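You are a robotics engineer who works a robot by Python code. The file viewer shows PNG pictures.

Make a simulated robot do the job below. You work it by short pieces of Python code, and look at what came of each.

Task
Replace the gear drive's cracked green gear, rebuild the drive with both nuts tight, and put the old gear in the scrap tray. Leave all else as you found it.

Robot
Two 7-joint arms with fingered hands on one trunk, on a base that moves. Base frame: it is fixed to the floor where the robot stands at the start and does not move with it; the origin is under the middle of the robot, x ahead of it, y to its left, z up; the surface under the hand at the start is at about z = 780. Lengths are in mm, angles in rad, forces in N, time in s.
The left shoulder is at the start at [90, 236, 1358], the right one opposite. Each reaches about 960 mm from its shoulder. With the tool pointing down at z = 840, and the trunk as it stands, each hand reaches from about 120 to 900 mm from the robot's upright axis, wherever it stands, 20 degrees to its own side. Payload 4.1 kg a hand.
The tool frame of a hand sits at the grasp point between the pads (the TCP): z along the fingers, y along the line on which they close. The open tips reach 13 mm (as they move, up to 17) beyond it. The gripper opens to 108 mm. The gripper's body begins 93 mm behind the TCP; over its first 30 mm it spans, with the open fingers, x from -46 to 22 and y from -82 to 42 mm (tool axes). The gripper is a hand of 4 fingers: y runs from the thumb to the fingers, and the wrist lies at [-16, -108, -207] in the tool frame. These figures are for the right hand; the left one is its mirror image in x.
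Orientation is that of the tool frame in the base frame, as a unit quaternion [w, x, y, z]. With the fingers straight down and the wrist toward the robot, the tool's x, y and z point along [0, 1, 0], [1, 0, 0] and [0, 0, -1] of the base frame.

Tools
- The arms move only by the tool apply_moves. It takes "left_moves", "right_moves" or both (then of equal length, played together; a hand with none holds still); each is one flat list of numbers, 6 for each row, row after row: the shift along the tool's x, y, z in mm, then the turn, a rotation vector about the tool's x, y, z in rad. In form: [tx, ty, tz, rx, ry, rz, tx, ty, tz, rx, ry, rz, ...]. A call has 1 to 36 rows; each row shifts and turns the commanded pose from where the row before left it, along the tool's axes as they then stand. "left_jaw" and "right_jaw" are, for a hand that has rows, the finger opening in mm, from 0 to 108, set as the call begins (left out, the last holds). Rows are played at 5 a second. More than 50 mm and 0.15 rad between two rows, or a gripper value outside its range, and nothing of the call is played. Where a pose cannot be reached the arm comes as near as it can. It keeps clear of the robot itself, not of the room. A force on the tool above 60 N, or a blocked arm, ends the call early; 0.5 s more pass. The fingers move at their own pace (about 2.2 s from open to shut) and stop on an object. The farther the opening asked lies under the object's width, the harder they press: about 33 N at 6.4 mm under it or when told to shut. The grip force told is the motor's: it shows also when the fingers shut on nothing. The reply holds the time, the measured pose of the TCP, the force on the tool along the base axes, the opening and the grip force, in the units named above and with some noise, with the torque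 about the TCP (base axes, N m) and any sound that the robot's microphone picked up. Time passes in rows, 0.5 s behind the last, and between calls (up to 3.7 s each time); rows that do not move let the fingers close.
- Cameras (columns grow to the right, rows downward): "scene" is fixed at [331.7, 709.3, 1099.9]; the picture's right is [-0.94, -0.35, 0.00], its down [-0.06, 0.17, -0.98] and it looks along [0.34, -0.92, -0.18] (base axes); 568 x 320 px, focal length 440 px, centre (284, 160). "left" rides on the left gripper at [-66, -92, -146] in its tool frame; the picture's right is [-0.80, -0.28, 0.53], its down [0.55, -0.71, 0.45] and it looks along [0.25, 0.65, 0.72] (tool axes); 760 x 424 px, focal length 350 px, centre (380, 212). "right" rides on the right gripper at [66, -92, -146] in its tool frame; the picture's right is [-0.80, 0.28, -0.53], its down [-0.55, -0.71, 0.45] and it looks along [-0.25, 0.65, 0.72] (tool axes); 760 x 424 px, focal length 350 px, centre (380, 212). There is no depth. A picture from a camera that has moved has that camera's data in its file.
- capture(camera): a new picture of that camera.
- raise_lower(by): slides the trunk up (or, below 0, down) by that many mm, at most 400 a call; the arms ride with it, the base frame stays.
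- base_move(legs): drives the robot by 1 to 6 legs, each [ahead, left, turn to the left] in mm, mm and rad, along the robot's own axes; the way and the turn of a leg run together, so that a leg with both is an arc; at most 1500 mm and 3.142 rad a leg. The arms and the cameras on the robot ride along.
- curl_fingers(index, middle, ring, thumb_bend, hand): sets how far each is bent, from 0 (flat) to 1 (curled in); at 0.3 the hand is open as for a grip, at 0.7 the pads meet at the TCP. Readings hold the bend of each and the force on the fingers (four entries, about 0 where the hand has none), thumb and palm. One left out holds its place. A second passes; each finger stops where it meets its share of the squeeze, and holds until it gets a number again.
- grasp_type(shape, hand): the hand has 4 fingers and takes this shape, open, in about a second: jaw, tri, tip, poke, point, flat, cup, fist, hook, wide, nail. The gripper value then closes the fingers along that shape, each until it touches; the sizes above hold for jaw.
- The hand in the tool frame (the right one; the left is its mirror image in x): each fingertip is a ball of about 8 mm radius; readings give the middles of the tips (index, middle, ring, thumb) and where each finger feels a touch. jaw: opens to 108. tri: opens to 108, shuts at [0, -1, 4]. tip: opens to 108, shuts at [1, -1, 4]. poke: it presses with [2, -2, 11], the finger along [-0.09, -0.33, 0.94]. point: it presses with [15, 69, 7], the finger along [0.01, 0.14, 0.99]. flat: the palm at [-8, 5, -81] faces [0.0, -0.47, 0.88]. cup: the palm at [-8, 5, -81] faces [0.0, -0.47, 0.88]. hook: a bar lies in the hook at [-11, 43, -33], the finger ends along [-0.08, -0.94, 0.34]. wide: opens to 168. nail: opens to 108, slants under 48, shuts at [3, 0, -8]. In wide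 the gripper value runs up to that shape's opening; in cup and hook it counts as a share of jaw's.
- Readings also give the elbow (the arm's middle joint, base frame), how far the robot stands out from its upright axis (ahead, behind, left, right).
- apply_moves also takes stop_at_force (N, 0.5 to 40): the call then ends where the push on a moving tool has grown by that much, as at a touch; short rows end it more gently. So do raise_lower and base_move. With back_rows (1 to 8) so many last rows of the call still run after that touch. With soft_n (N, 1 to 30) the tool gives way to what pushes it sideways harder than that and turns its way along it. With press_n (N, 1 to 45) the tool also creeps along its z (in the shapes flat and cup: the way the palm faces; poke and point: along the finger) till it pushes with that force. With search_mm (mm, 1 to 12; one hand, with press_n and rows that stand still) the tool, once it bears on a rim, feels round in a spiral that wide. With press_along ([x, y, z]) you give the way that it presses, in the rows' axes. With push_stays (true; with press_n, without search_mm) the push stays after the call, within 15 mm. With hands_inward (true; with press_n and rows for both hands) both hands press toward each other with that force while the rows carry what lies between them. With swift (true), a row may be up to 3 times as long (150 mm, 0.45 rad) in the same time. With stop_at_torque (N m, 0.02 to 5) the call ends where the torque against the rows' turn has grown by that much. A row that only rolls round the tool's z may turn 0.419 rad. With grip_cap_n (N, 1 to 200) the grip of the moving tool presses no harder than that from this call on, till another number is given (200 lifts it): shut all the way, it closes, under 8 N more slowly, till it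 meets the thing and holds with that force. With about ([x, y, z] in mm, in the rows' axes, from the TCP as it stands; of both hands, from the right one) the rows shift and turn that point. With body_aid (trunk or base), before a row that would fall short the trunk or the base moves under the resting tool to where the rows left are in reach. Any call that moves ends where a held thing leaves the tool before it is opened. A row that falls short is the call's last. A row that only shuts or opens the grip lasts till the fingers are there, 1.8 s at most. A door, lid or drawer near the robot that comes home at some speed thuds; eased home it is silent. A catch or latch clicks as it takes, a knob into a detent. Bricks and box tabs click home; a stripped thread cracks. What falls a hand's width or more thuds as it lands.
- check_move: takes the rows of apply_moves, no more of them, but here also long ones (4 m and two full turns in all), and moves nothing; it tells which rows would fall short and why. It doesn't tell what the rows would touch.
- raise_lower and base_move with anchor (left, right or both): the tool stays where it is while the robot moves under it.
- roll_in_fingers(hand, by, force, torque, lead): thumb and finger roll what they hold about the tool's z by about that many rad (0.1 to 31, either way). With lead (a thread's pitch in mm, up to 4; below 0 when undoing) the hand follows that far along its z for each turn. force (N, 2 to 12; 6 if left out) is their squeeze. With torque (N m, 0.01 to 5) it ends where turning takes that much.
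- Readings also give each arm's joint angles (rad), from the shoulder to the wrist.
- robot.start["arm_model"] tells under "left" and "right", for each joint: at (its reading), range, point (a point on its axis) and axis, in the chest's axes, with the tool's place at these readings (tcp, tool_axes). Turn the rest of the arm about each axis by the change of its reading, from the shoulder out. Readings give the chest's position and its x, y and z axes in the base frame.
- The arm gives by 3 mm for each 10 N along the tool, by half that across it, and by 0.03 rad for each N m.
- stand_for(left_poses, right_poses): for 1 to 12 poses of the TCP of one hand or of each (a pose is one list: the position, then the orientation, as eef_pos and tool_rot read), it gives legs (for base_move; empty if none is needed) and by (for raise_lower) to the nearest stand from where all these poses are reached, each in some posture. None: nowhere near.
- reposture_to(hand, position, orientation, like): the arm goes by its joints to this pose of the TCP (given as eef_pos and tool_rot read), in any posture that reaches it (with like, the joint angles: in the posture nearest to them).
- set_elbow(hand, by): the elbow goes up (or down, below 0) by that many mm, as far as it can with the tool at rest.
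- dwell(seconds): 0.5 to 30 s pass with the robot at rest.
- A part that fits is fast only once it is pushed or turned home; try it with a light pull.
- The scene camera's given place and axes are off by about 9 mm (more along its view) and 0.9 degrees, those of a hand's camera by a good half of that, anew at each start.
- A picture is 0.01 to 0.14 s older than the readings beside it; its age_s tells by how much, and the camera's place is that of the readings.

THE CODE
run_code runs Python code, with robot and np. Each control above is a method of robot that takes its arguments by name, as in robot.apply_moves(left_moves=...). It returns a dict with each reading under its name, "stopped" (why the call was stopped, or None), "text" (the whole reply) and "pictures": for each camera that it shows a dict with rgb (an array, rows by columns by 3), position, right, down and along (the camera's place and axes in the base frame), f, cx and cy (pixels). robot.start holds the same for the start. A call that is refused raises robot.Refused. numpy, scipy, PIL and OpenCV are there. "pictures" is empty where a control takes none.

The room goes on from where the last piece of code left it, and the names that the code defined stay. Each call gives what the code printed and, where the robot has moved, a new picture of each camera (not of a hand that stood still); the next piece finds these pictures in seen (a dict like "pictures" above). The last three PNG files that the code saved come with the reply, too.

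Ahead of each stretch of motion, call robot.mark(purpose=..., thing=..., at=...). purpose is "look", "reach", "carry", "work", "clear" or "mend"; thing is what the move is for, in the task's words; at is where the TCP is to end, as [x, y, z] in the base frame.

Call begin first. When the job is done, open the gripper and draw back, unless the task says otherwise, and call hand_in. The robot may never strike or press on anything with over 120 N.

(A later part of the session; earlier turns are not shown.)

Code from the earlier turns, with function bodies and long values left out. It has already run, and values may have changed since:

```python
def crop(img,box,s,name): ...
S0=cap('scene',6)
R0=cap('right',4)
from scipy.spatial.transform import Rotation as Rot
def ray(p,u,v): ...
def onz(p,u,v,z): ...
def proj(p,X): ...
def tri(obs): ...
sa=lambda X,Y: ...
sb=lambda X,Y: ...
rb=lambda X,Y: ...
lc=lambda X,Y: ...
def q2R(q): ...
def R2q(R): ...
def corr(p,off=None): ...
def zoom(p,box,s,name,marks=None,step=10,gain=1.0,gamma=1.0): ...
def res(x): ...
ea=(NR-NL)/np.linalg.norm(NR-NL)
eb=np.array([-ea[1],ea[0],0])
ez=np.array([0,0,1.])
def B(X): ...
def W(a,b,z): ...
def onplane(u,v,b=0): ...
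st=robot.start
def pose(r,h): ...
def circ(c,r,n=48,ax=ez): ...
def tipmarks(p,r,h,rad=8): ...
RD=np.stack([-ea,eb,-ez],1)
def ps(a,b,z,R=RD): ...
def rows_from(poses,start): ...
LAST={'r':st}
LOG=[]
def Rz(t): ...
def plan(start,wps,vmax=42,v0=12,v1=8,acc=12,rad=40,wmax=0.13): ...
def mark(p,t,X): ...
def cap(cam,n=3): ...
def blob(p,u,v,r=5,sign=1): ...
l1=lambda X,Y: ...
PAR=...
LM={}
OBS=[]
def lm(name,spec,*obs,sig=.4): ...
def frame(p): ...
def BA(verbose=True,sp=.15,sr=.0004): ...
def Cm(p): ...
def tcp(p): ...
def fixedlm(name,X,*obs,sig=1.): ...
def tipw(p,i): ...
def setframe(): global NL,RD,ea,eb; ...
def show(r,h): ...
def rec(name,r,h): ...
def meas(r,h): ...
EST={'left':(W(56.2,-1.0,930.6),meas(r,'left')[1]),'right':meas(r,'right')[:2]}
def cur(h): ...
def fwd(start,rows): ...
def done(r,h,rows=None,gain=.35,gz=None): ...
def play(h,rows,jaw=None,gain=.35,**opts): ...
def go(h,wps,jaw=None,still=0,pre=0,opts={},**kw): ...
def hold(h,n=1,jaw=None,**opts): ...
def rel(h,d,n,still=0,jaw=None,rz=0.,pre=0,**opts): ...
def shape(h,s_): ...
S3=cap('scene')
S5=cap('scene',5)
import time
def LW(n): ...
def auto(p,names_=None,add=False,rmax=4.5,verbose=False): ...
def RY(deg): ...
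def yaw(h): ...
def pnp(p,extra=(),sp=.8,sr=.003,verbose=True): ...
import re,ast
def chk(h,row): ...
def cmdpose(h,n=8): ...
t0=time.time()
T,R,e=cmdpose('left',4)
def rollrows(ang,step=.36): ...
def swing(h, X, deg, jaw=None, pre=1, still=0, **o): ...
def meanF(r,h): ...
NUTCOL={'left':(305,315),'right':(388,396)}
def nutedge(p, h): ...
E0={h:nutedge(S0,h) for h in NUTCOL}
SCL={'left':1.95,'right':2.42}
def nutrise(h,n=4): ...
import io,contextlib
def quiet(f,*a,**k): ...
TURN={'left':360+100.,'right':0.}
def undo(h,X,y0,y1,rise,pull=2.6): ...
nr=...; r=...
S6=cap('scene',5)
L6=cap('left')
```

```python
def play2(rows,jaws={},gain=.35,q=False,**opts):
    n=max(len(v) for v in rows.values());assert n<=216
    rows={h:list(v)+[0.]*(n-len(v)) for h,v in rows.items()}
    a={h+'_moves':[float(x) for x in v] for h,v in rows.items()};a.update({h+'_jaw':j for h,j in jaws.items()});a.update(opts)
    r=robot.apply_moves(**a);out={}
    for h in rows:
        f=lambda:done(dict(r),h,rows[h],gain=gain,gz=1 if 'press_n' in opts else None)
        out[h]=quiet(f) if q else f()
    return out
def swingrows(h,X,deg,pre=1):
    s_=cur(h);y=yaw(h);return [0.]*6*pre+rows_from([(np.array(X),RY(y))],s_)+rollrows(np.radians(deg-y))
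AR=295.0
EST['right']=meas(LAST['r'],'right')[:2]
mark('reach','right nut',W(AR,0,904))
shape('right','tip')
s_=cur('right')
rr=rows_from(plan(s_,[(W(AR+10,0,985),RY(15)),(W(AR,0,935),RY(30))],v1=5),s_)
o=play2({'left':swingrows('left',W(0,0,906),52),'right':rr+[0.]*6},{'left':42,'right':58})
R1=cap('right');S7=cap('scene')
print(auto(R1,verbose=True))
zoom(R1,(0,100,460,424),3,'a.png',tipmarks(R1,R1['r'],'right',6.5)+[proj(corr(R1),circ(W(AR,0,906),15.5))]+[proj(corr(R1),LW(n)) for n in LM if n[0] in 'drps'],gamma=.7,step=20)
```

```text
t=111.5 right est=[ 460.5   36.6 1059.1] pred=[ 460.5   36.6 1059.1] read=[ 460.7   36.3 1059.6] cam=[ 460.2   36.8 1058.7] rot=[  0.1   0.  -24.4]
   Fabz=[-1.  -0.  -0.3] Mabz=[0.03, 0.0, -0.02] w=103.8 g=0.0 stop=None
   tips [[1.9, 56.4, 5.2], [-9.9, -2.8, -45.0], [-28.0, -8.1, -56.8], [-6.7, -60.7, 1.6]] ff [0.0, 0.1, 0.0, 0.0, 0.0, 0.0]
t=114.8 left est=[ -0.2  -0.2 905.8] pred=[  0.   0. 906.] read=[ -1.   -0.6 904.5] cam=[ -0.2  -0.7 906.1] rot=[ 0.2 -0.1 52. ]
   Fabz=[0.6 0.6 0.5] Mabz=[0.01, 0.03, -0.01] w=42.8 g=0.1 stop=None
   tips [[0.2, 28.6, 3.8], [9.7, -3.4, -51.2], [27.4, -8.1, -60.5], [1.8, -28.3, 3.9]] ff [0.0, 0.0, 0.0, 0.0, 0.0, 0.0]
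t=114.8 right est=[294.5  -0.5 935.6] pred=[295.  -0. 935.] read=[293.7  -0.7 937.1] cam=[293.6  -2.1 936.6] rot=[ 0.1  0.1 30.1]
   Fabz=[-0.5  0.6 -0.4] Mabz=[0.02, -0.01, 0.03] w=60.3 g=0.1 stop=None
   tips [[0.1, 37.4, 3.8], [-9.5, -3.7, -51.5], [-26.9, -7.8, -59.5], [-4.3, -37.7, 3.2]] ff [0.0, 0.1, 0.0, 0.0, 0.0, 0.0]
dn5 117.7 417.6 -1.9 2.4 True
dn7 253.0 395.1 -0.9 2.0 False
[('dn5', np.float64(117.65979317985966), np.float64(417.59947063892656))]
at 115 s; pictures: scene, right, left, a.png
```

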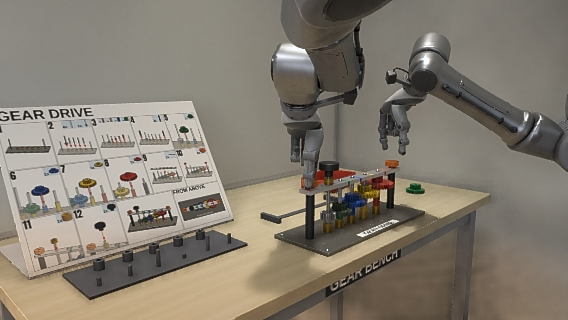

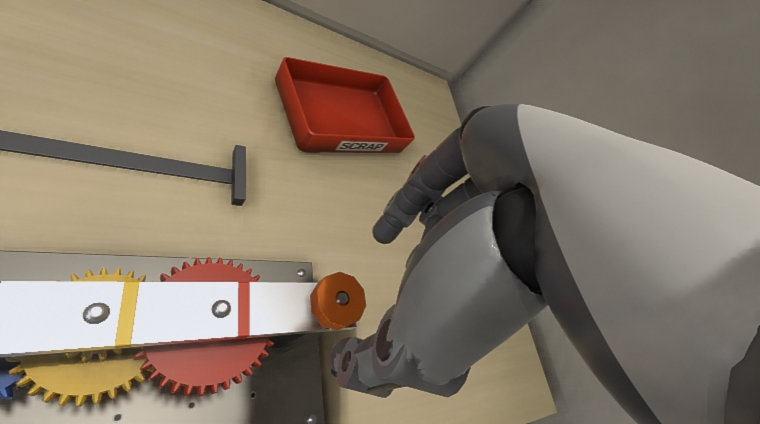

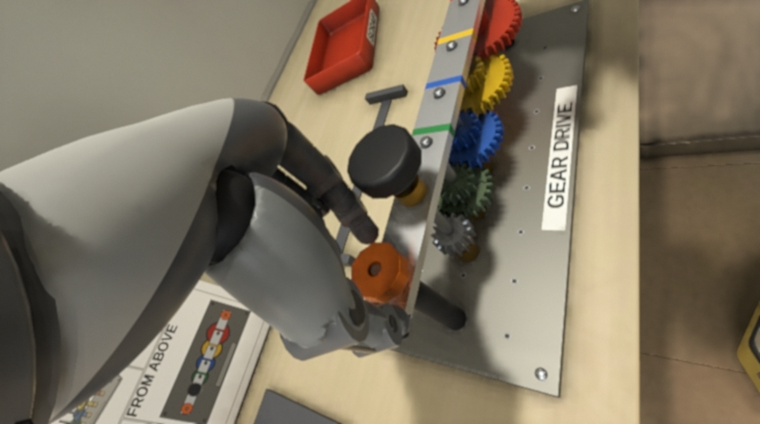

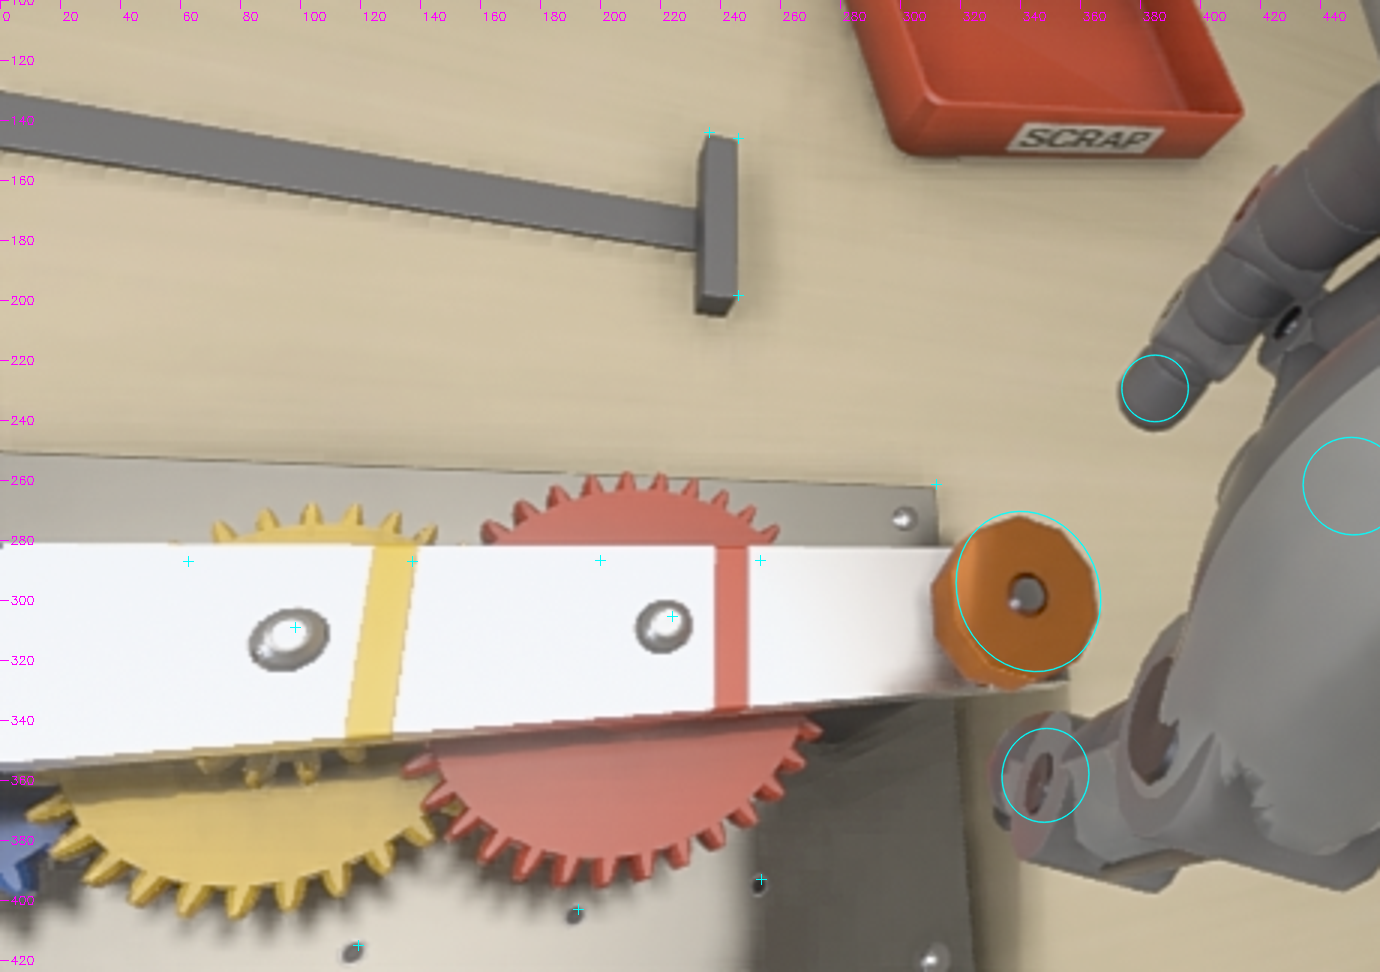

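```python
L7=cap('left')
print([o[0] for o in auto(L7,add=True)])
for n,(u,v) in {'dn5':(117.6,417.6),'dn6':(191.7,405),'dn7':(253,395.1)}.items(): lm(n,None,blob(R1,u,v,5),sig=.3)
lm('nr',None,(R1,342.3,298));lm('pfr',None,(R1,312,262.2));lm('rRfi',None,(R1,235.5,144.7));lm('rRfo',None,(R1,246,146));lm('rRno',None,(R1,246,199))
fixedlm('t8',tipw(R1,0),(R1,384.3,231.5),sig=1.2)
PAR['zb']=889.5
lm('hy',lambda p:(p['ay'],0,p['zb']),(R1,96.3,313),(R0,25.4,98),l1(908,248),sig=.4)
lm('hr',lambda p:(p['ar'],0,p['zb']),(R1,221.3,308.7),(R0,61.7,146.7),l1(1176,91),sig=.4)
lm('hb',lambda p:(p['ab'],0,p['zb']),l1(684,378),sig=.4)
lm('hg',lambda p:(p['ag'],0,p['zb']),l1(498,485),sig=.4)
BA(sp=.6,sr=.002);setframe();Sc=corr(S0)
for p in (L7,R1):pnp(p,extra=[o[:1]+o[2:4] for o in OBS if o[1] is p and o[0][0] in 'nprh'])
print(B(cur('left')[0]),B(cur('right')[0]))
```

```text
['dn0', 'dn1', 'dn2', 'dn3', 'dn4', 'dn5']
scene [-6.7  0.5 15. ] [0.18, -0.12, -0.05] sd [2.3 2.8 2. ]
left [ 0.2  5.7 -6.6] [0.01, 0.31, 0.09] sd [0.5 0.4 0.5]
right [ 5.7 -1.4  3.4] [-0.34, 0.27, 0.23] sd [0.6 0.6 0.8]
cost 53.280325007041476 133
{'ox': (581.0, 0.4), 'oy': (-90.32, 0.37), 'th': (24.39, 0.0), 'da': (-4.89, 0.21), 'dd': (39.97, 0.05), 'db': (39.94, 0.06), 'zp': (790.39, 0.56), 'zs': (892.73, 0.61), 'zn': (905.88, 0.52), 'anr': (294.6, 0.43), 'ag': (94.37, 0.33), 'ab': (136.68, 0.33), 'ay': (183.02, 0.31), 'ar': (233.06, 0.34), 'sa': (-149.65, 0.47), 'sd': (49.88, 0.12), 'sb': (154.85, 0.39), 'sz': (804.06, 0.78), 'r1': (32.63, 0.31), 'r2': (258.42, 0.42), 'rb1': (120.31, 0.32), 'rb2': (179.27, 0.36), 'rz': (795.29, 0.7), 'rw': (9.17, 0.23), 'pa1': (-33.96, 0.37), 'pa2': (329.14, 0.47), 'pb1': (-73.63, 0.28), 'pb2': (64.13, 0.23), 'gnew_a': (503.95, 0.79), 'gnew_b': (45.84, 0.65), 'gnew_z': (806.33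, 1.7), 'kfr_a': (-99.97, 0.54), 'kfr_b': (179.35, 0.75), 'kfr_z': (786.21, 1.11), 'knr_a': (-99.82, 0.49), 'knr_b': (70.63, 0.47), 'knr_z': (787.35, 1.03), 'kfl_a': (-398.35, 1.08), 'kfl_b': (179.09, 0.84), 'kfl_z': (786.69, 1.1), 'zn1': (906.89, 0.68), 'zb': (890.77, 0.54)}
rLno left 659 259 [ 0.9 -0.1]
rRno right 204 185 [ 1.4 -0.6]
pnp n 6 cost 0.5 TCP [ -0.1  -0.4 906.1] rot [0.22, -0.16, 51.98]
pnp n 8 cost 7.0 TCP [294.2  -1.4 936.2] rot [0.26, 0.19, 30.15]
[ -0.1  -0.1 905.8] [294.6  -0.2 935.6]
at 115 s; pictures: none, as the robot has not moved
```

```python
AR=294.7
mark('reach','right nut',W(AR,0,904))
go('right',[(W(AR,0.3,904),RY(52))],jaw=42,vmax=10,v0=5,v1=4,acc=5,wmax=.12)
mark('work','both nuts',W(AR,0,906))
o=play2({'left':[0.]*6,'right':[0.]*6},{'left':15,'right':15},gain=0,grip_cap_n=22)
for i in range(2):
    r=play('right',[0,0,0,0,0,-.04]*2+[0.]*12,gain=0)
R2=cap('right')
zoom(R2,(320,220,440,340),9,'a.png',gamma=.7)
```

```text
t=116.3 right est=[294.4  -0.3 904.4] pred=[294.7   0.3 904. ] read=[293.8  -0.5 905.7] cam=[293.9  -2.2 904.7] rot=[ 0.   0.2 51.8]
   Fabz=[-0.5  0.1  0.6] Mabz=[0.02, 0.02, 0.04] w=40.9 g=0.0 stop=None
   tips [[-0.3, 28.4, 4.7], [-9.0, -3.6, -51.4], [-26.3, -7.7, -59.1], [-1.7, -29.2, 3.9]] ff [0.0, 0.0, 0.0, 0.0, 0.0, 0.0]
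t=117.6 left est=[ -0.1  -0.1 905.8] pred=[ -0.1  -0.1 905.8] read=[ -1.6   1.3 904.7] cam=[ -1.5   1.7 905.9] rot=[ 0.3  0.  51.9]
   Fabz=[-3.5  3.9 -0.8] Mabz=[0.03, -0.05, 0.04] w=29.7 g=21.9 stop=None
   tips [[-8.6, 18.8, 4.2], [10.3, -4.3, -58.5], [26.6, -7.4, -66.5], [0.8, -20.1, 2.1]] ff [16.1, 0.0, 0.1, 0.1, 17.2, 0.1]
   > left_touch: [[-7.5, 15.5, 3.7], -, -, [0.9, -15.2, 1.3]]
t=117.6 right est=[294.4  -0.3 904.4] pred=[294.4  -0.3 904.4] read=[294.   -0.2 905. ] cam=[293.9  -2.4 903.7] rot=[ 0.   0.2 51.8]
   Fabz=[ 0.5 -2.   0.2] Mabz=[-0.0, -0.01, -0.05] w=27.8 g=21.6 stop=None
   tips [[0.3, 20.6, 4.0], [-9.6, -3.9, -57.2], [-27.2, -8.7, -66.2], [-0.8, -19.9, 1.9]] ff [17.9, 0.0, 0.1, 0.0, 18.9, 0.1]
   > right_touch: [[0.0, 17.2, 3.5], -, -, [-0.3, -14.5, 2.1]]
t=119.0 right est=[294.4  -0.3 904.4] pred=[294.4  -0.3 904.4] read=[296.2  -1.8 906.2] cam=[296.   -2.3 903.3] rot=[ 0.1 -0.3 47.8]
   Fabz=[ 2.7 -2.4  0.1] Mabz=[0.02, -0.02, -0.02] w=27.4 g=21.9 stop=None
   tips [[6.4, 20.2, 5.5], [-10.2, -1.0, -63.7], [-27.0, -4.4, -71.6], [-1.0, -19.7, 3.8]] ff [18.3, 0.0, 0.0, 0.0, 19.4, 0.1]
   > right_touch: [[5.2, 16.0, 6.2], -, -, [1.1, -14.8, 2.5]]
t=120.4 right est=[294.4  -0.3 904.4] pred=[294.4  -0.3 904.4] read=[294.3  -0.6 904.1] cam=[293.9  -0.7 903.4] rot=[ 0.   0.  43.1]
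   Fabz=[-0.9  2.2  0.6] Mabz=[0.01, -0.04, -0.03] w=25.0 g=21.8 stop=None
   tips [[0.1, 21.0, 3.7], [-10.2, -1.0, -63.7], [-27.0, -4.4, -71.6], [-0.9, -18.9, 3.0]] ff [20.4, 0.1, 0.0, 0.0, 18.9, 0.0]
   > right_touch: [[-0.8, 17.5, 4.1], -, -, [-0.3, -14.3, 4.7]]
at 120 s; pictures: scene, right, left, a.png
```

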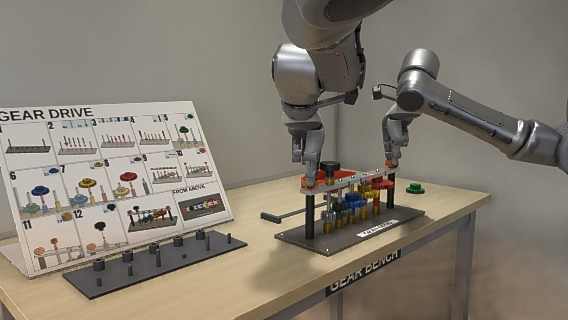

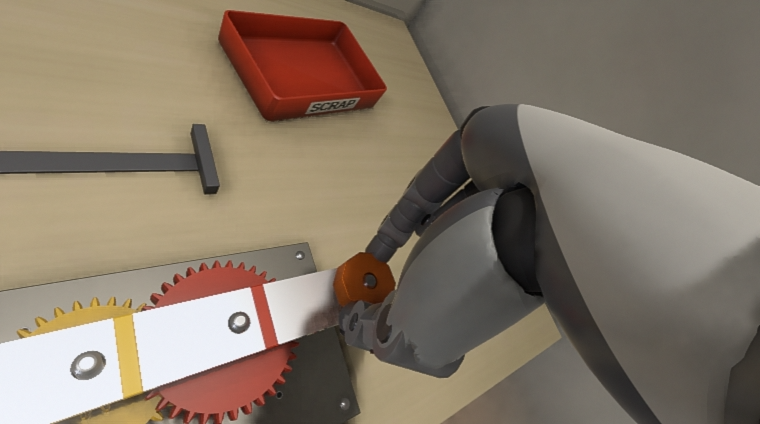

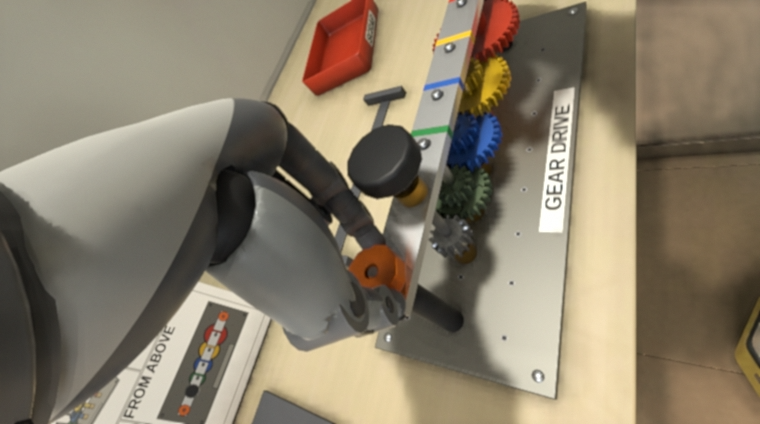

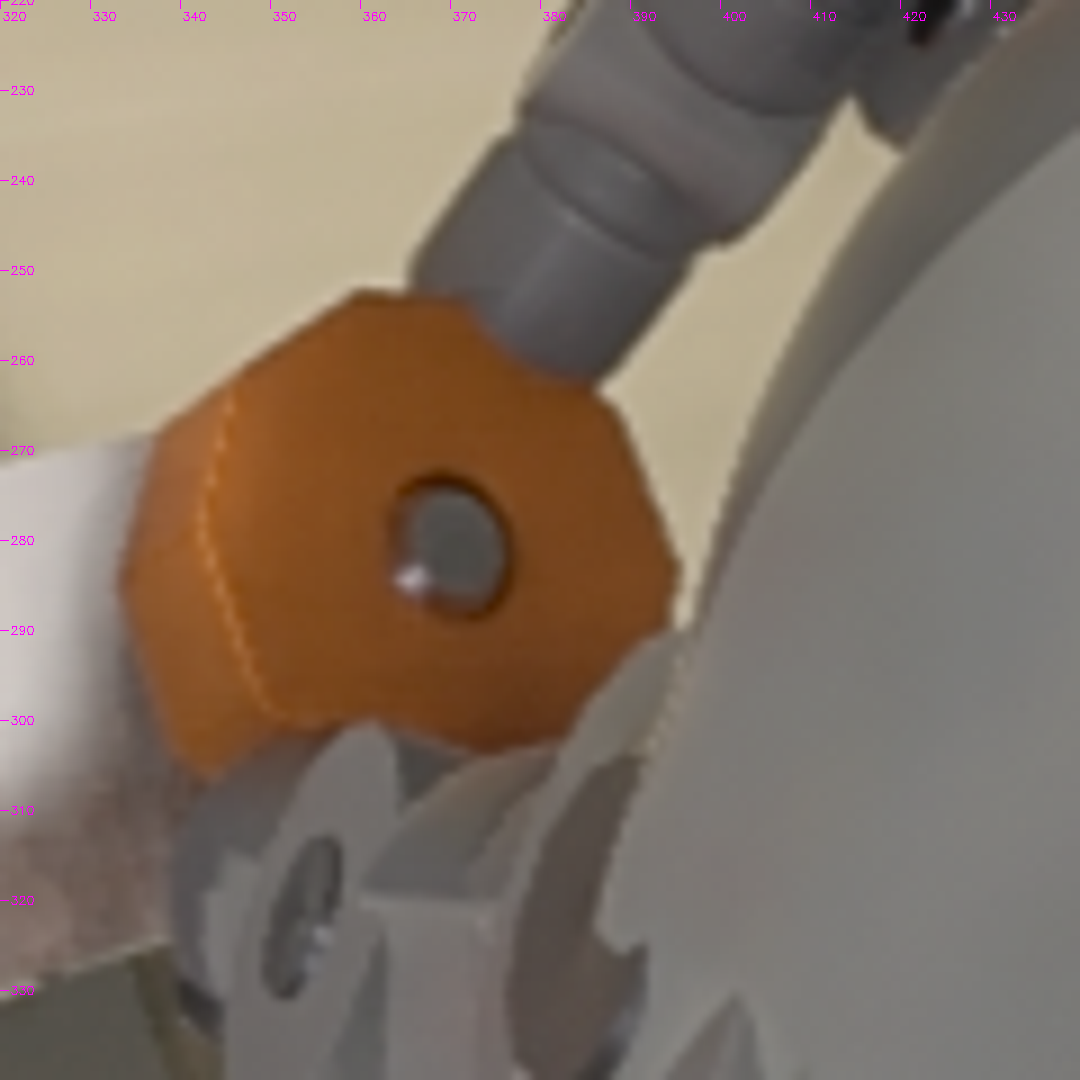

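```python
TURN['right']+=9
NX={'left':lambda:W(0,0,0),'right':lambda:W(AR,0.3,0)}
Y0,Y1=52,-52
def rep(o):
    for h,r in o.items():
        print(f"  t={r['time']} {h} turns={TURN[h]/360:.2f} pos={B(r['Tm'])} F={meanF(r,h)} Mz={r[h+'_torque'][2]} w={r[h+'_width']} touch={[t for t in (r.get(h+'_touch') or []) if t]}")
def turnout(hs,pre=1):
    z0={h:cur(h)[0][2] for h in hs};rows={}
    for h in hs:
        TURN[h]+=yaw(h)-Y1;rows[h]=[0.]*6*pre+rollrows(np.radians(Y1-yaw(h)))+[0.]*12
    o=play2(rows,{h:15 for h in hs},gain=0,q=True,grip_cap_n=12,press_n=2.5,press_along=[0,0,-1])
    rep(o);return {h:o[h]['Tm'][2]-z0[h] for h in hs},o
dz,o=turnout(['left','right'],pre=0);print(dz)
S8=cap('scene',4);print(nutedge(S8,'left'),nutedge(S8,'right'))
zoom(S8,(285,140,425,205),9,'c.png',gamma=.7)
```

```text
> the right forearm leant on something, up to 35 N
   > stops so far: 1
   > stopped in row 7 (right hand): the arm was blocked (forearm on something outside); the commanded pose is now the measured one
STOPPED stopped in row 7 (right hand): the arm was blocked (forearm on something outside); the commanded pose is now the measured one
   > the right forearm leant on something, up to 35 N
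   > stops so far: 1
   > stopped in row 7 (right hand): the arm was blocked (forearm on something outside); the commanded pose is now the measured one
STOPPED stopped in row 7 (right hand): the arm was blocked (forearm on something outside); the commanded pose is now the measured one
  t=122.2 left turns=1.84 pos=[  2.8   1.8 907.2] F=[6.2 3.3 0.1] Mz=0.02 w=27.0 touch=[[2.9, 15.9, 4.2], [1.7, -16.5, 2.9]]
  t=122.2 right turns=0.29 pos=[294.9  -0.4 905.1] F=[1.5 0.  0.5] Mz=-0.05 w=28.2 touch=[[-1.1, 15.8, 3.2], [-0.1, -15.8, 3.5]]
{'left': np.float64(1.45592127454222), 'right': np.float64(0.6963615914235106)}
186.82455357142857 166.42158415841584
at 122 s; pictures: scene, right, left, c.png
```

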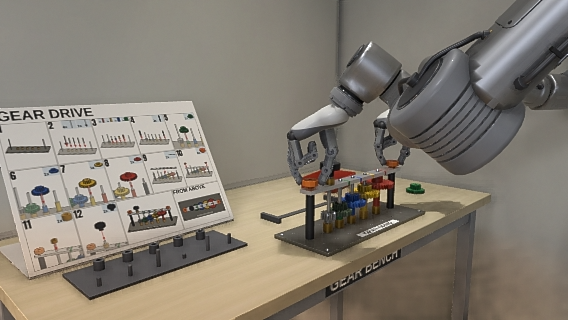

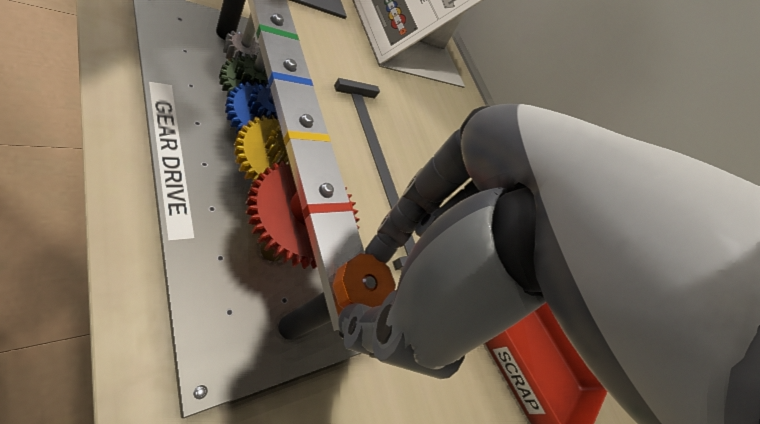

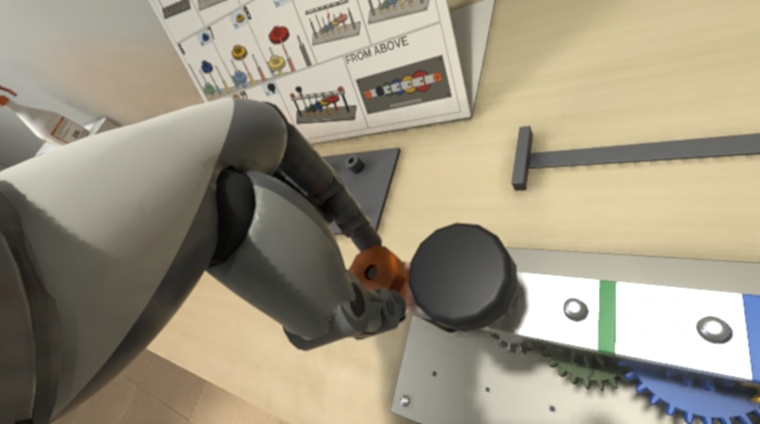

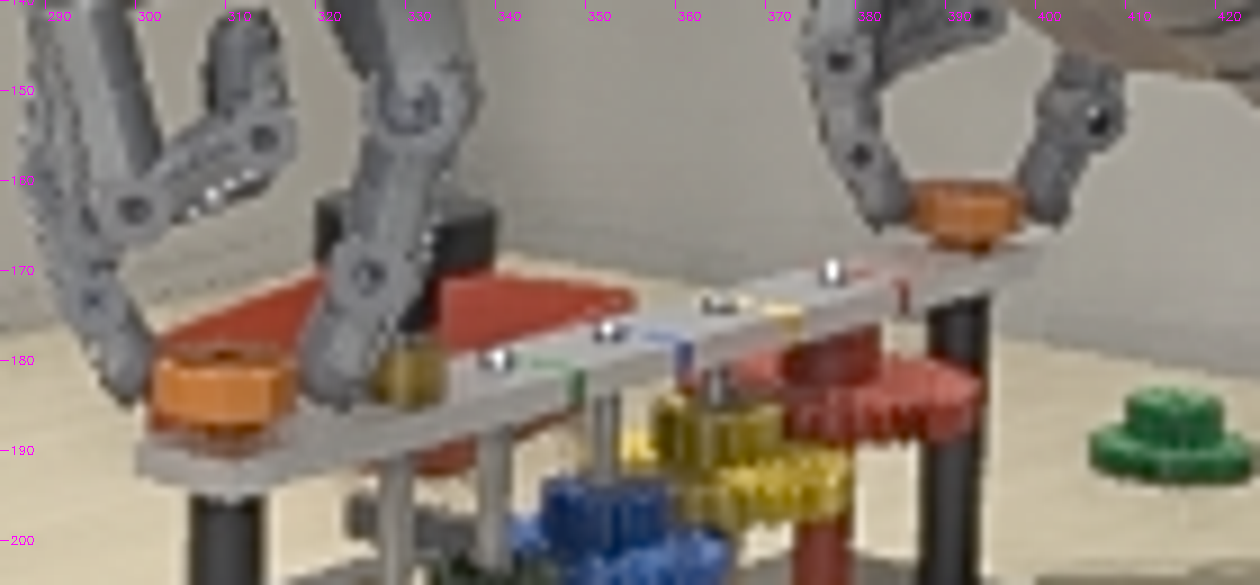

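```python
r=LAST['r'];print(r['text'])
print('elbow now',B(r['right_elbow']),'start',B(st['right_elbow']),yaw('left'),yaw('right'))
for x in LOG[-8:]:print(x['time'],B(x['right_elbow']),x['right_joint angles'])
Sc=corr(S0);R1c=corr(R1)
print('table far right corner',B(onz(R1c,449,80,784)),'near right',B(onz(R1c,556,413,784)),B(onz(Sc,490,195,784)))
print(tri([(Sc,336,150),(R1c,500,30)]))
zoom(S8,(330,0,568,320),3.5,'a.png',step=20)
zoom(S0,(330,0,568,320),3.5,'b.png',step=20,gamma=1.3,gain=1.4)
R3=cap('right');zoom(R1,(380,0,760,424),2.5,'c.png',step=20,gain=1.5)
```

```text
time: 122.2
left_eef_pos: [582.5, -93.7, 906.8]
left_tool_rot: [0.005, 0.621, 0.783, -0.009]
left_wrist_force: [0.4, -7.0, 0.1]
left_torque: [-0.03, 0.01, 0.02]
left_width: 27.0
left_grip_force: 11.0
left_shape: tip
left_bend: [0.6, 1.0, 1.0, 0.6]
left_finger forces: [9.4, 0.0, 0.0, 0.0, 11.2, 0.0]
left_fingertips: [[0.5, 19.5, 4.1], [9.4, -1.9, -63.3], [28.1, -3.0, -71.2], [0.4, -20.8, 2.6]]
left_touch: [[2.9, 15.9, 4.2], -, -, [1.7, -16.5, 2.9]]
left_joint angles: [0.71, 0.073, -1.14, 1.539, 0.028, -1.667, 1.531]
left_elbow: [334.6, 209.0, 1061.4]
right_eef_pos: [458.9, -359.5, 905.1]
right_tool_rot: [0.0, 0.537, 0.844, -0.007]
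right_wrist_force: [-0.6, -1.4, 0.5]
right_torque: [-0.03, 0.01, -0.05]
right_width: 28.2
right_grip_force: 12.1
right_shape: tip
right_bend: [0.6, 1.0, 1.0, 0.6]
right_finger forces: [9.5, 0.0, 0.1, 0.1, 11.8, 0.0]
right_fingertips: [[0.1, 21.0, 3.7], [-10.2, -1.0, -63.7], [-27.0, -4.4, -71.6], [-1.2, -20.6, 3.4]]
right_touch: [[-1.1, 15.8, 3.2], -, -, [-0.1, -15.8, 3.5]]
right_joint angles: [-0.168, 0.782, -0.194, 2.222, 0.658, -1.131, 0.098]
right_elbow: [39.3, -505.7, 1071.0]
left joints allow a turn about the tool's z of: [3.316, -0.698]
right joints allow a turn about the tool's z of: [1.92, -3.84]
the right forearm leant on something, up to 35 N
trunk travel left (down, up): [-853.0, 87.0]
robot x, y, heading: [-0.7, -1.2, -0.003]
stands out: [632.0, 289.0, 303.0, 591.0]
chest position: [4.6, -2.7, 1346.0]
chest axes: [[1.0, -0.0003, -0.0029], [0.0003, 1.0, 0.0024], [0.0029, -0.0024, 1.0]]
stops so far: 1
stopped in row 7 (right hand): the arm was blocked (forearm on something outside); the commanded pose is now the measured one
elbow now [ 602.  -321.8 1071. ] start [ 583.7 -322.  1058.9] -40.497241505021684 -49.94323388994075
114.8 [ 395.1 -354.3  970.1] [-0.014, 0.183, -0.185, 2.171, -0.421, -1.819, 0.995]
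116.3 [ 349.1 -356.   966.5] [0.03, 0.07, -0.15, 1.991, -0.6, -1.883, 1.267]
117.6 [ 349.9 -358.2  964. ] [0.028, 0.072, -0.152, 1.993, -0.6, -1.881, 1.265]
117.6 [ 349.9 -358.2  964. ] [0.028, 0.072, -0.152, 1.993, -0.6, -1.881, 1.265]
119.0 [ 360.2 -359.   965.5] [0.014, 0.091, -0.164, 2.011, -0.574, -1.857, 1.22]
120.4 [ 365.8 -361.3  964.6] [-0.005, 0.11, -0.176, 2.035, -0.541, -1.819, 1.175]
122.2 [ 602.  -321.8 1071. ] [-0.168, 0.782, -0.194, 2.222, 0.658, -1.131, 0.098]
122.2 [ 602.  -321.8 1071. ] [-0.168, 0.782, -0.194, 2.222, 0.658, -1.131, 0.098]
table far right corner [641.1 443.  784. ] near right [ 631.8 -114.4  784. ] [ 615.8 -119.   784. ]
(array([  769.7, -1020.9,   837. ]), [array([-3.4, -5. ]), array([-3.5, 12.8])])
at 122 s; pictures: a.png, b.png, c.png
```

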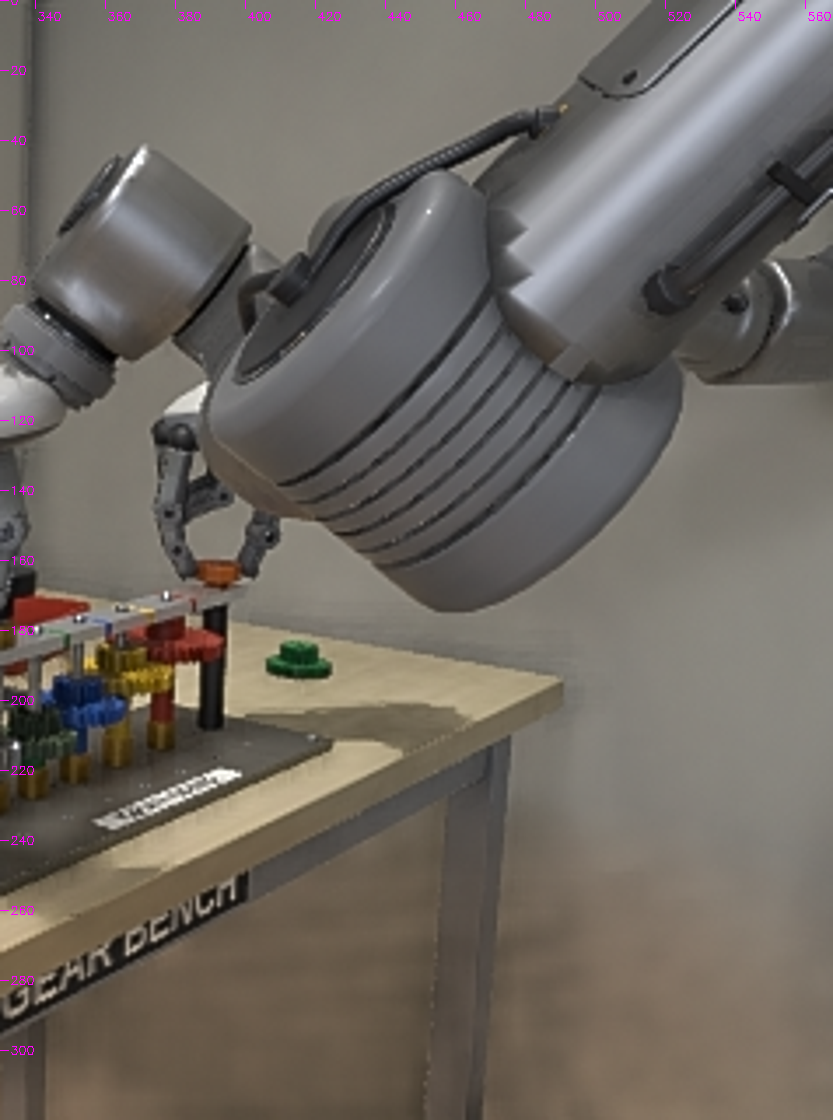

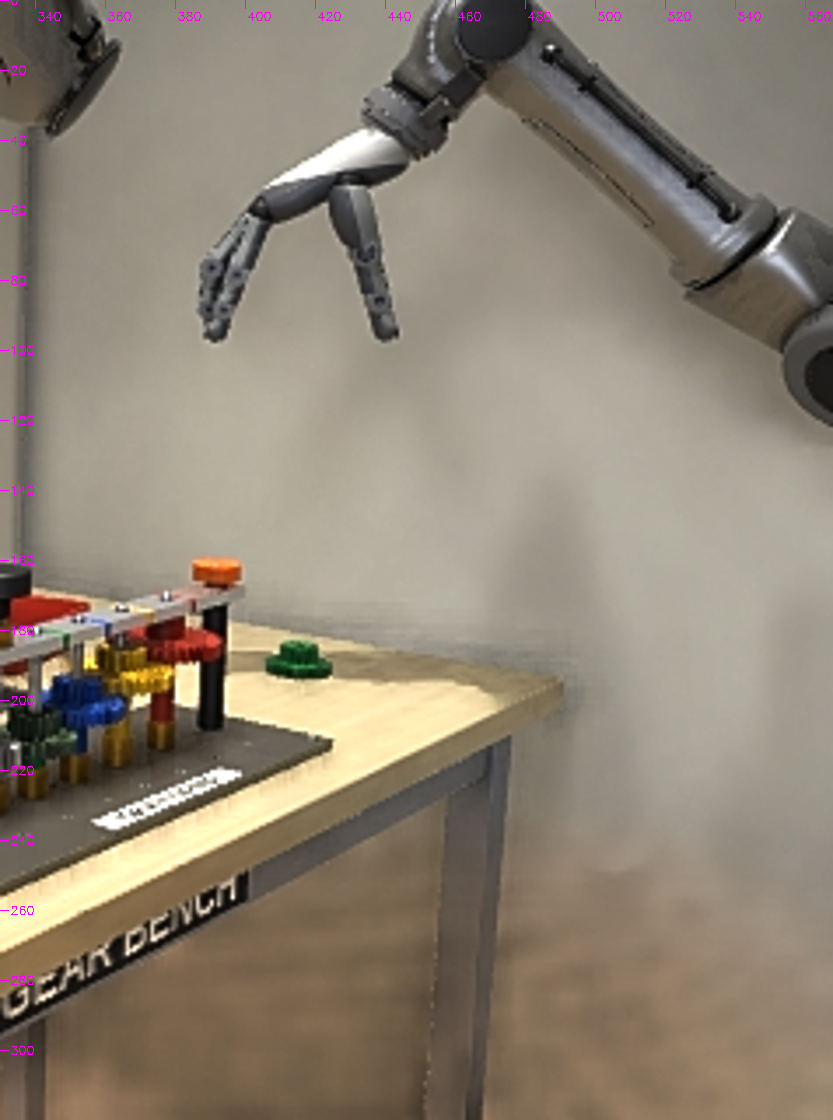

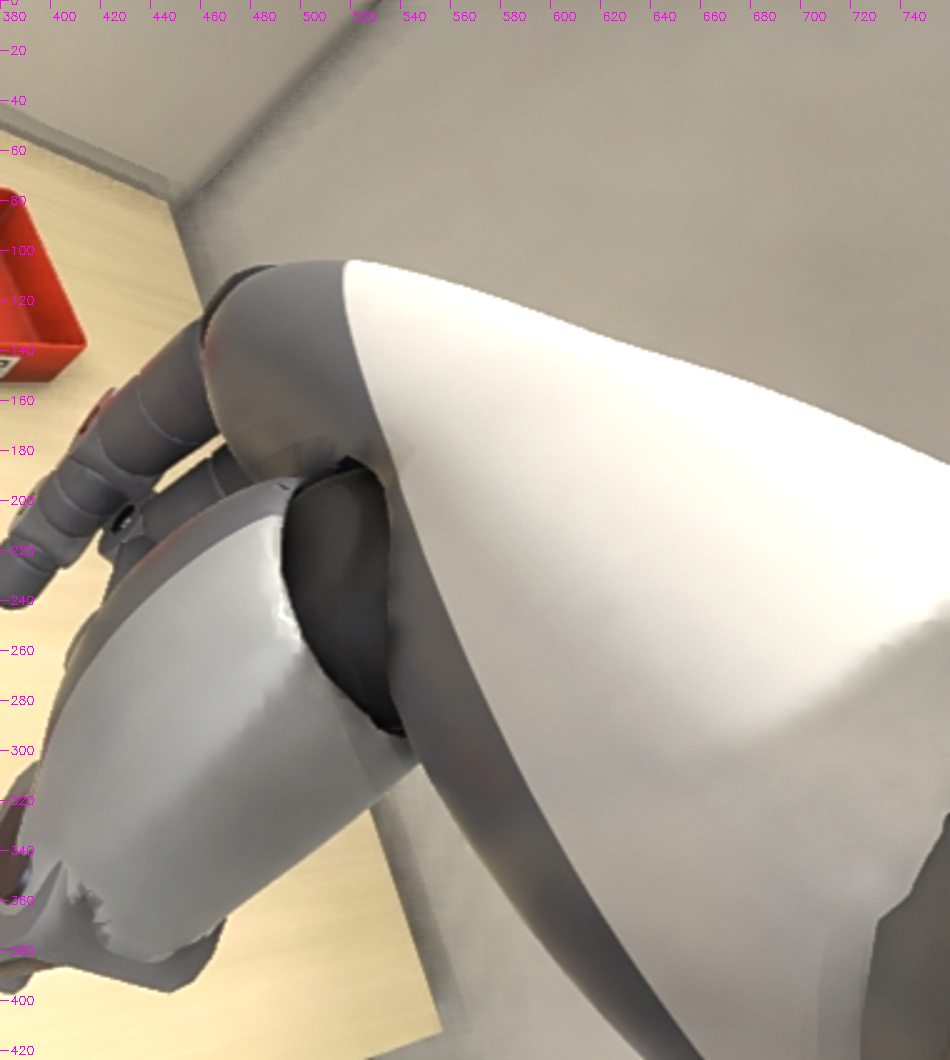

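```python
for h in EST:EST[h]=meas(LAST['r'],h)[:2]
TURN['left']-=12;TURN['right']-=2
YR={'left':(52,-50),'right':(55,-20)}
ZG0={'left':904.2,'right':904.2};PITCH=1.25
def back(hs,ys=None):
    rows={h:swingrows(h,NX[h]()+ez*(ZG0[h]+PITCH*TURN[h]/360),(ys or {}).get(h,YR[h][0])) for h in hs}
    return play2(rows,{h:42 for h in hs},q=True)
def turnout(hs):
    z0={h:cur(h)[0][2] for h in hs};rows={}
    for h in hs:
        y1=YR[h][1];TURN[h]+=yaw(h)-y1;rows[h]=[0.]*6+rollrows(np.radians(y1-yaw(h)),step=.36 if h=='left' else .27)+[0.]*12
    o=play2(rows,{h:15 for h in hs},gain=0,q=True,grip_cap_n=12,press_n=2.5,press_along=[0,0,-1])
    rep(o);dz={h:round(float(o[h]['Tm'][2]-z0[h]),1) for h in hs};print('  dz',dz,'elbow a',B(LAST['r']['right_elbow'])[0].round());return dz,o
mark('mend','right nut',W(AR,0,905))
o=back(['left','right']);rep(o);print(B(LAST['r']['right_elbow']),yaw('left'),yaw('right'))
mark('work','both nuts',W(AR,0,907))
dz,o=turnout(['left','right']);print(yaw('left'),yaw('right'),[np.degrees(Rot.from_matrix(RD.T@meas(LAST['r'],h)[1]).as_rotvec()) for h in EST])
S8=cap('scene',4);print(nutedge(S8,'left'),nutedge(S8,'right'))
zoom(S8,(285,140,425,205),9,'c.png',gamma=.7)
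```

```text
> the right forearm leant on something, up to 7 N
   > stops so far: 1
   > the right forearm leant on something, up to 7 N
   > stops so far: 1
  t=126.0 left turns=1.81 pos=[ -2.2  -0.3 905. ] F=[ 0.4 -0.   0.1] Mz=0.0 w=43.5 touch=[]
  t=126.0 right turns=0.28 pos=[292.2  -0.4 904. ] F=[0.8 0.4 0. ] Mz=0.03 w=43.3 touch=[]
[ 365.4 -343.2  967.1] 52.1112708970927 54.81004309452076
   > stops so far: 1
   > stops so far: 1
  t=129.1 left turns=2.09 pos=[ -0.6   0.1 906.7] F=[-0.9 -1.5 -0.5] Mz=0.0 w=26.0 touch=[[0.2, 14.5, 4.2], [0.7, -16.3, 3.3]]
  t=129.1 right turns=0.49 pos=[293.4  -0.2 906. ] F=[ 1.8 -1.5 -3.1] Mz=0.01 w=27.2 touch=[[0.2, 14.8, 3.8], [-0.7, -15.3, 2.7]]
  dz {'left': 0.8, 'right': 1.6} elbow a 550.0
-49.999990712312155 -19.9999529241502 [array([  0.2,   0.3, -49.6]), array([ -0.1,   0.2, -20.1])]
186.7136170212766 166.18855721393035
at 129 s; pictures: scene, right, left, c.png
```

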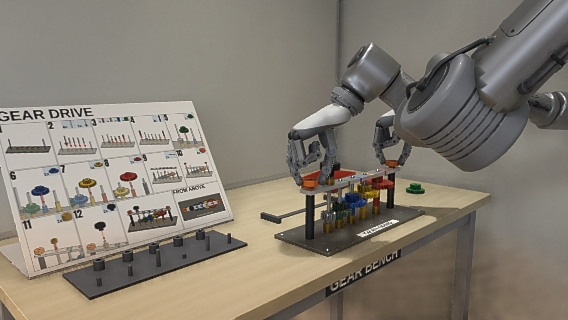

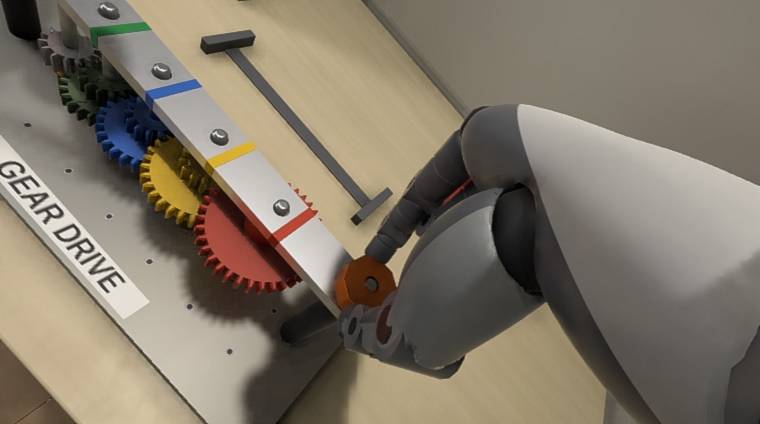

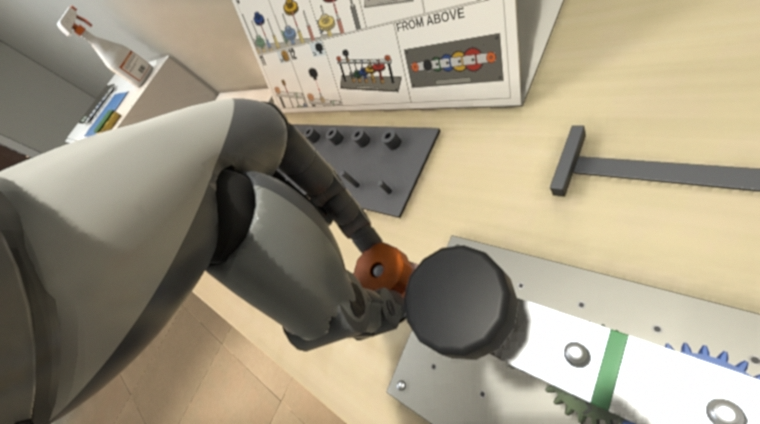

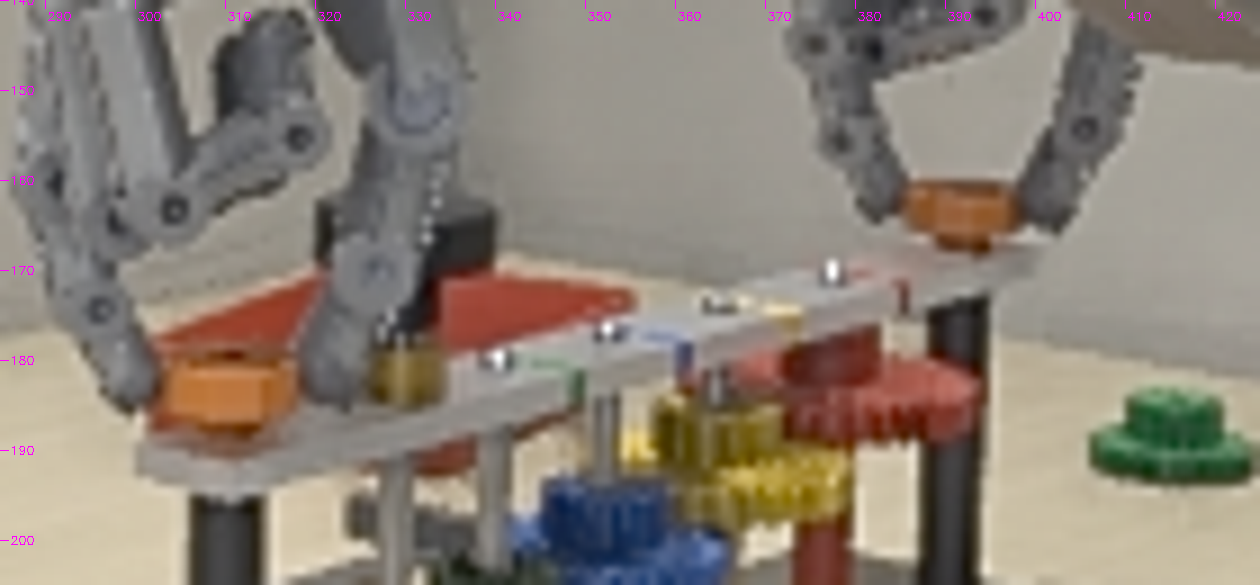

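```python
_q=quiet
def quiet(f,*a,**k):
    b_=io.StringIO()
    with contextlib.redirect_stdout(b_):r=f(*a,**k)
    for l in b_.getvalue().split('\n'):
        if l.startswith('   >') and 'touch' not in l and 'stops so far' not in l:print(l)
    if r['stopped']:print('STOPPED',r['stopped'])
    return r
def turnout(hs,pn=4):
    z0={h:cur(h)[0][2] for h in hs};rows={}
    for h in hs:
        y1=YR[h][1];TURN[h]+=yaw(h)-y1;rows[h]=[0.]*6+rollrows(np.radians(y1-yaw(h)),step=.36 if h=='left' else .27)+[0.]*12
    o=play2(rows,{h:15 for h in hs},gain=0,q=True,grip_cap_n=12,press_n=pn,press_along=[0,0,-1])
    rep(o);dz={h:round(float(o[h]['Tm'][2]-z0[h]),1) for h in hs};S_=cap('scene',3)
    print('  dz',dz,'elbow a',B(LAST['r']['right_elbow'])[0].round(),'edges',round(nutedge(S_,'left'),2),round(nutedge(S_,'right'),2));return dz,o
def bad(o): return any(r['stopped'] or 'leant' in r['text'] for r in o.values())
def loop(hs,n):
    for i in range(n):
        o=back(hs)
        if bad(o):break
        dz,o=turnout(hs)
        if bad(o) or max(dz.values())>4.5:break
loop(['left','right'],4)
S8=cap('scene',4);L8=cap('left')
zoom(S8,(285,140,425,205),9,'c.png',gamma=.7);zoom(L8,(330,220,450,340),7,'a.png',gamma=.7)
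```

```text
t=136.0 left turns=2.38 pos=[ -0.8  -0.5 909.3] F=[-3.5 -0.6 -2.5] Mz=0.0 w=24.3 touch=[[-0.6, 14.4, 4.8], [0.0, -16.2, 2.7]]
  t=136.0 right turns=0.70 pos=[294.1  -0.5 907.2] F=[ 1.5 -0.7 -3.4] Mz=-0.03 w=26.4 touch=[[-0.4, 15.3, 4.0], [-1.8, -14.6, 4.1]]
  dz {'left': 2.0, 'right': 1.9} elbow a 543.0 edges 186.54 166.06
  t=142.8 left turns=2.66 pos=[ -1.2   0.2 909.9] F=[-1.9 -1.7 -0.9] Mz=-0.04 w=27.0 touch=[[-0.3, 14.5, 3.0], [0.1, -16.3, 3.7]]
  t=142.8 right turns=0.91 pos=[295.1   0.2 909.1] F=[ 0.3 -0.1 -3.4] Mz=-0.02 w=27.0 touch=[[-0.8, 15.2, 5.1], [-1.4, -15.8, 5.3]]
  dz {'left': 2.6, 'right': 3.2} elbow a 547.0 edges 186.28 166.0
  t=149.4 left turns=2.95 pos=[ -1.2  -0.6 911.2] F=[-3.6 -4.1 -1.6] Mz=-0.04 w=26.3 touch=[[-2.6, 16.0, 3.6], [-0.3, -16.1, 3.3]]
  t=149.4 right turns=1.12 pos=[294.3   0.3 907.6] F=[ 0.4 -0.2 -3.8] Mz=-0.03 w=21.6 touch=[[0.0, 14.9, 4.4], [-1.5, -14.7, 3.0]]
  dz {'left': 2.8, 'right': 1.8} elbow a 535.0 edges 186.11 165.92
  t=156.3 left turns=3.23 pos=[ -0.6  -0.1 910.4] F=[-3.1 -4.3 -1.6] Mz=0.0 w=27.0 touch=[[-1.8, 15.5, 3.7], [2.1, -16.0, 3.0]]
  t=156.3 right turns=1.32 pos=[295.3  -0.3 908.4] F=[ 1.7 -0.8 -3.7] Mz=-0.03 w=26.1 touch=[[0.3, 15.6, 3.9], [-0.8, -15.3, 3.1]]
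  dz {'left': 1.9, 'right': 2.5} elbow a 540.0 edges 185.95 165.91
at 156 s; pictures: scene, right, left, c.png, a.png
```

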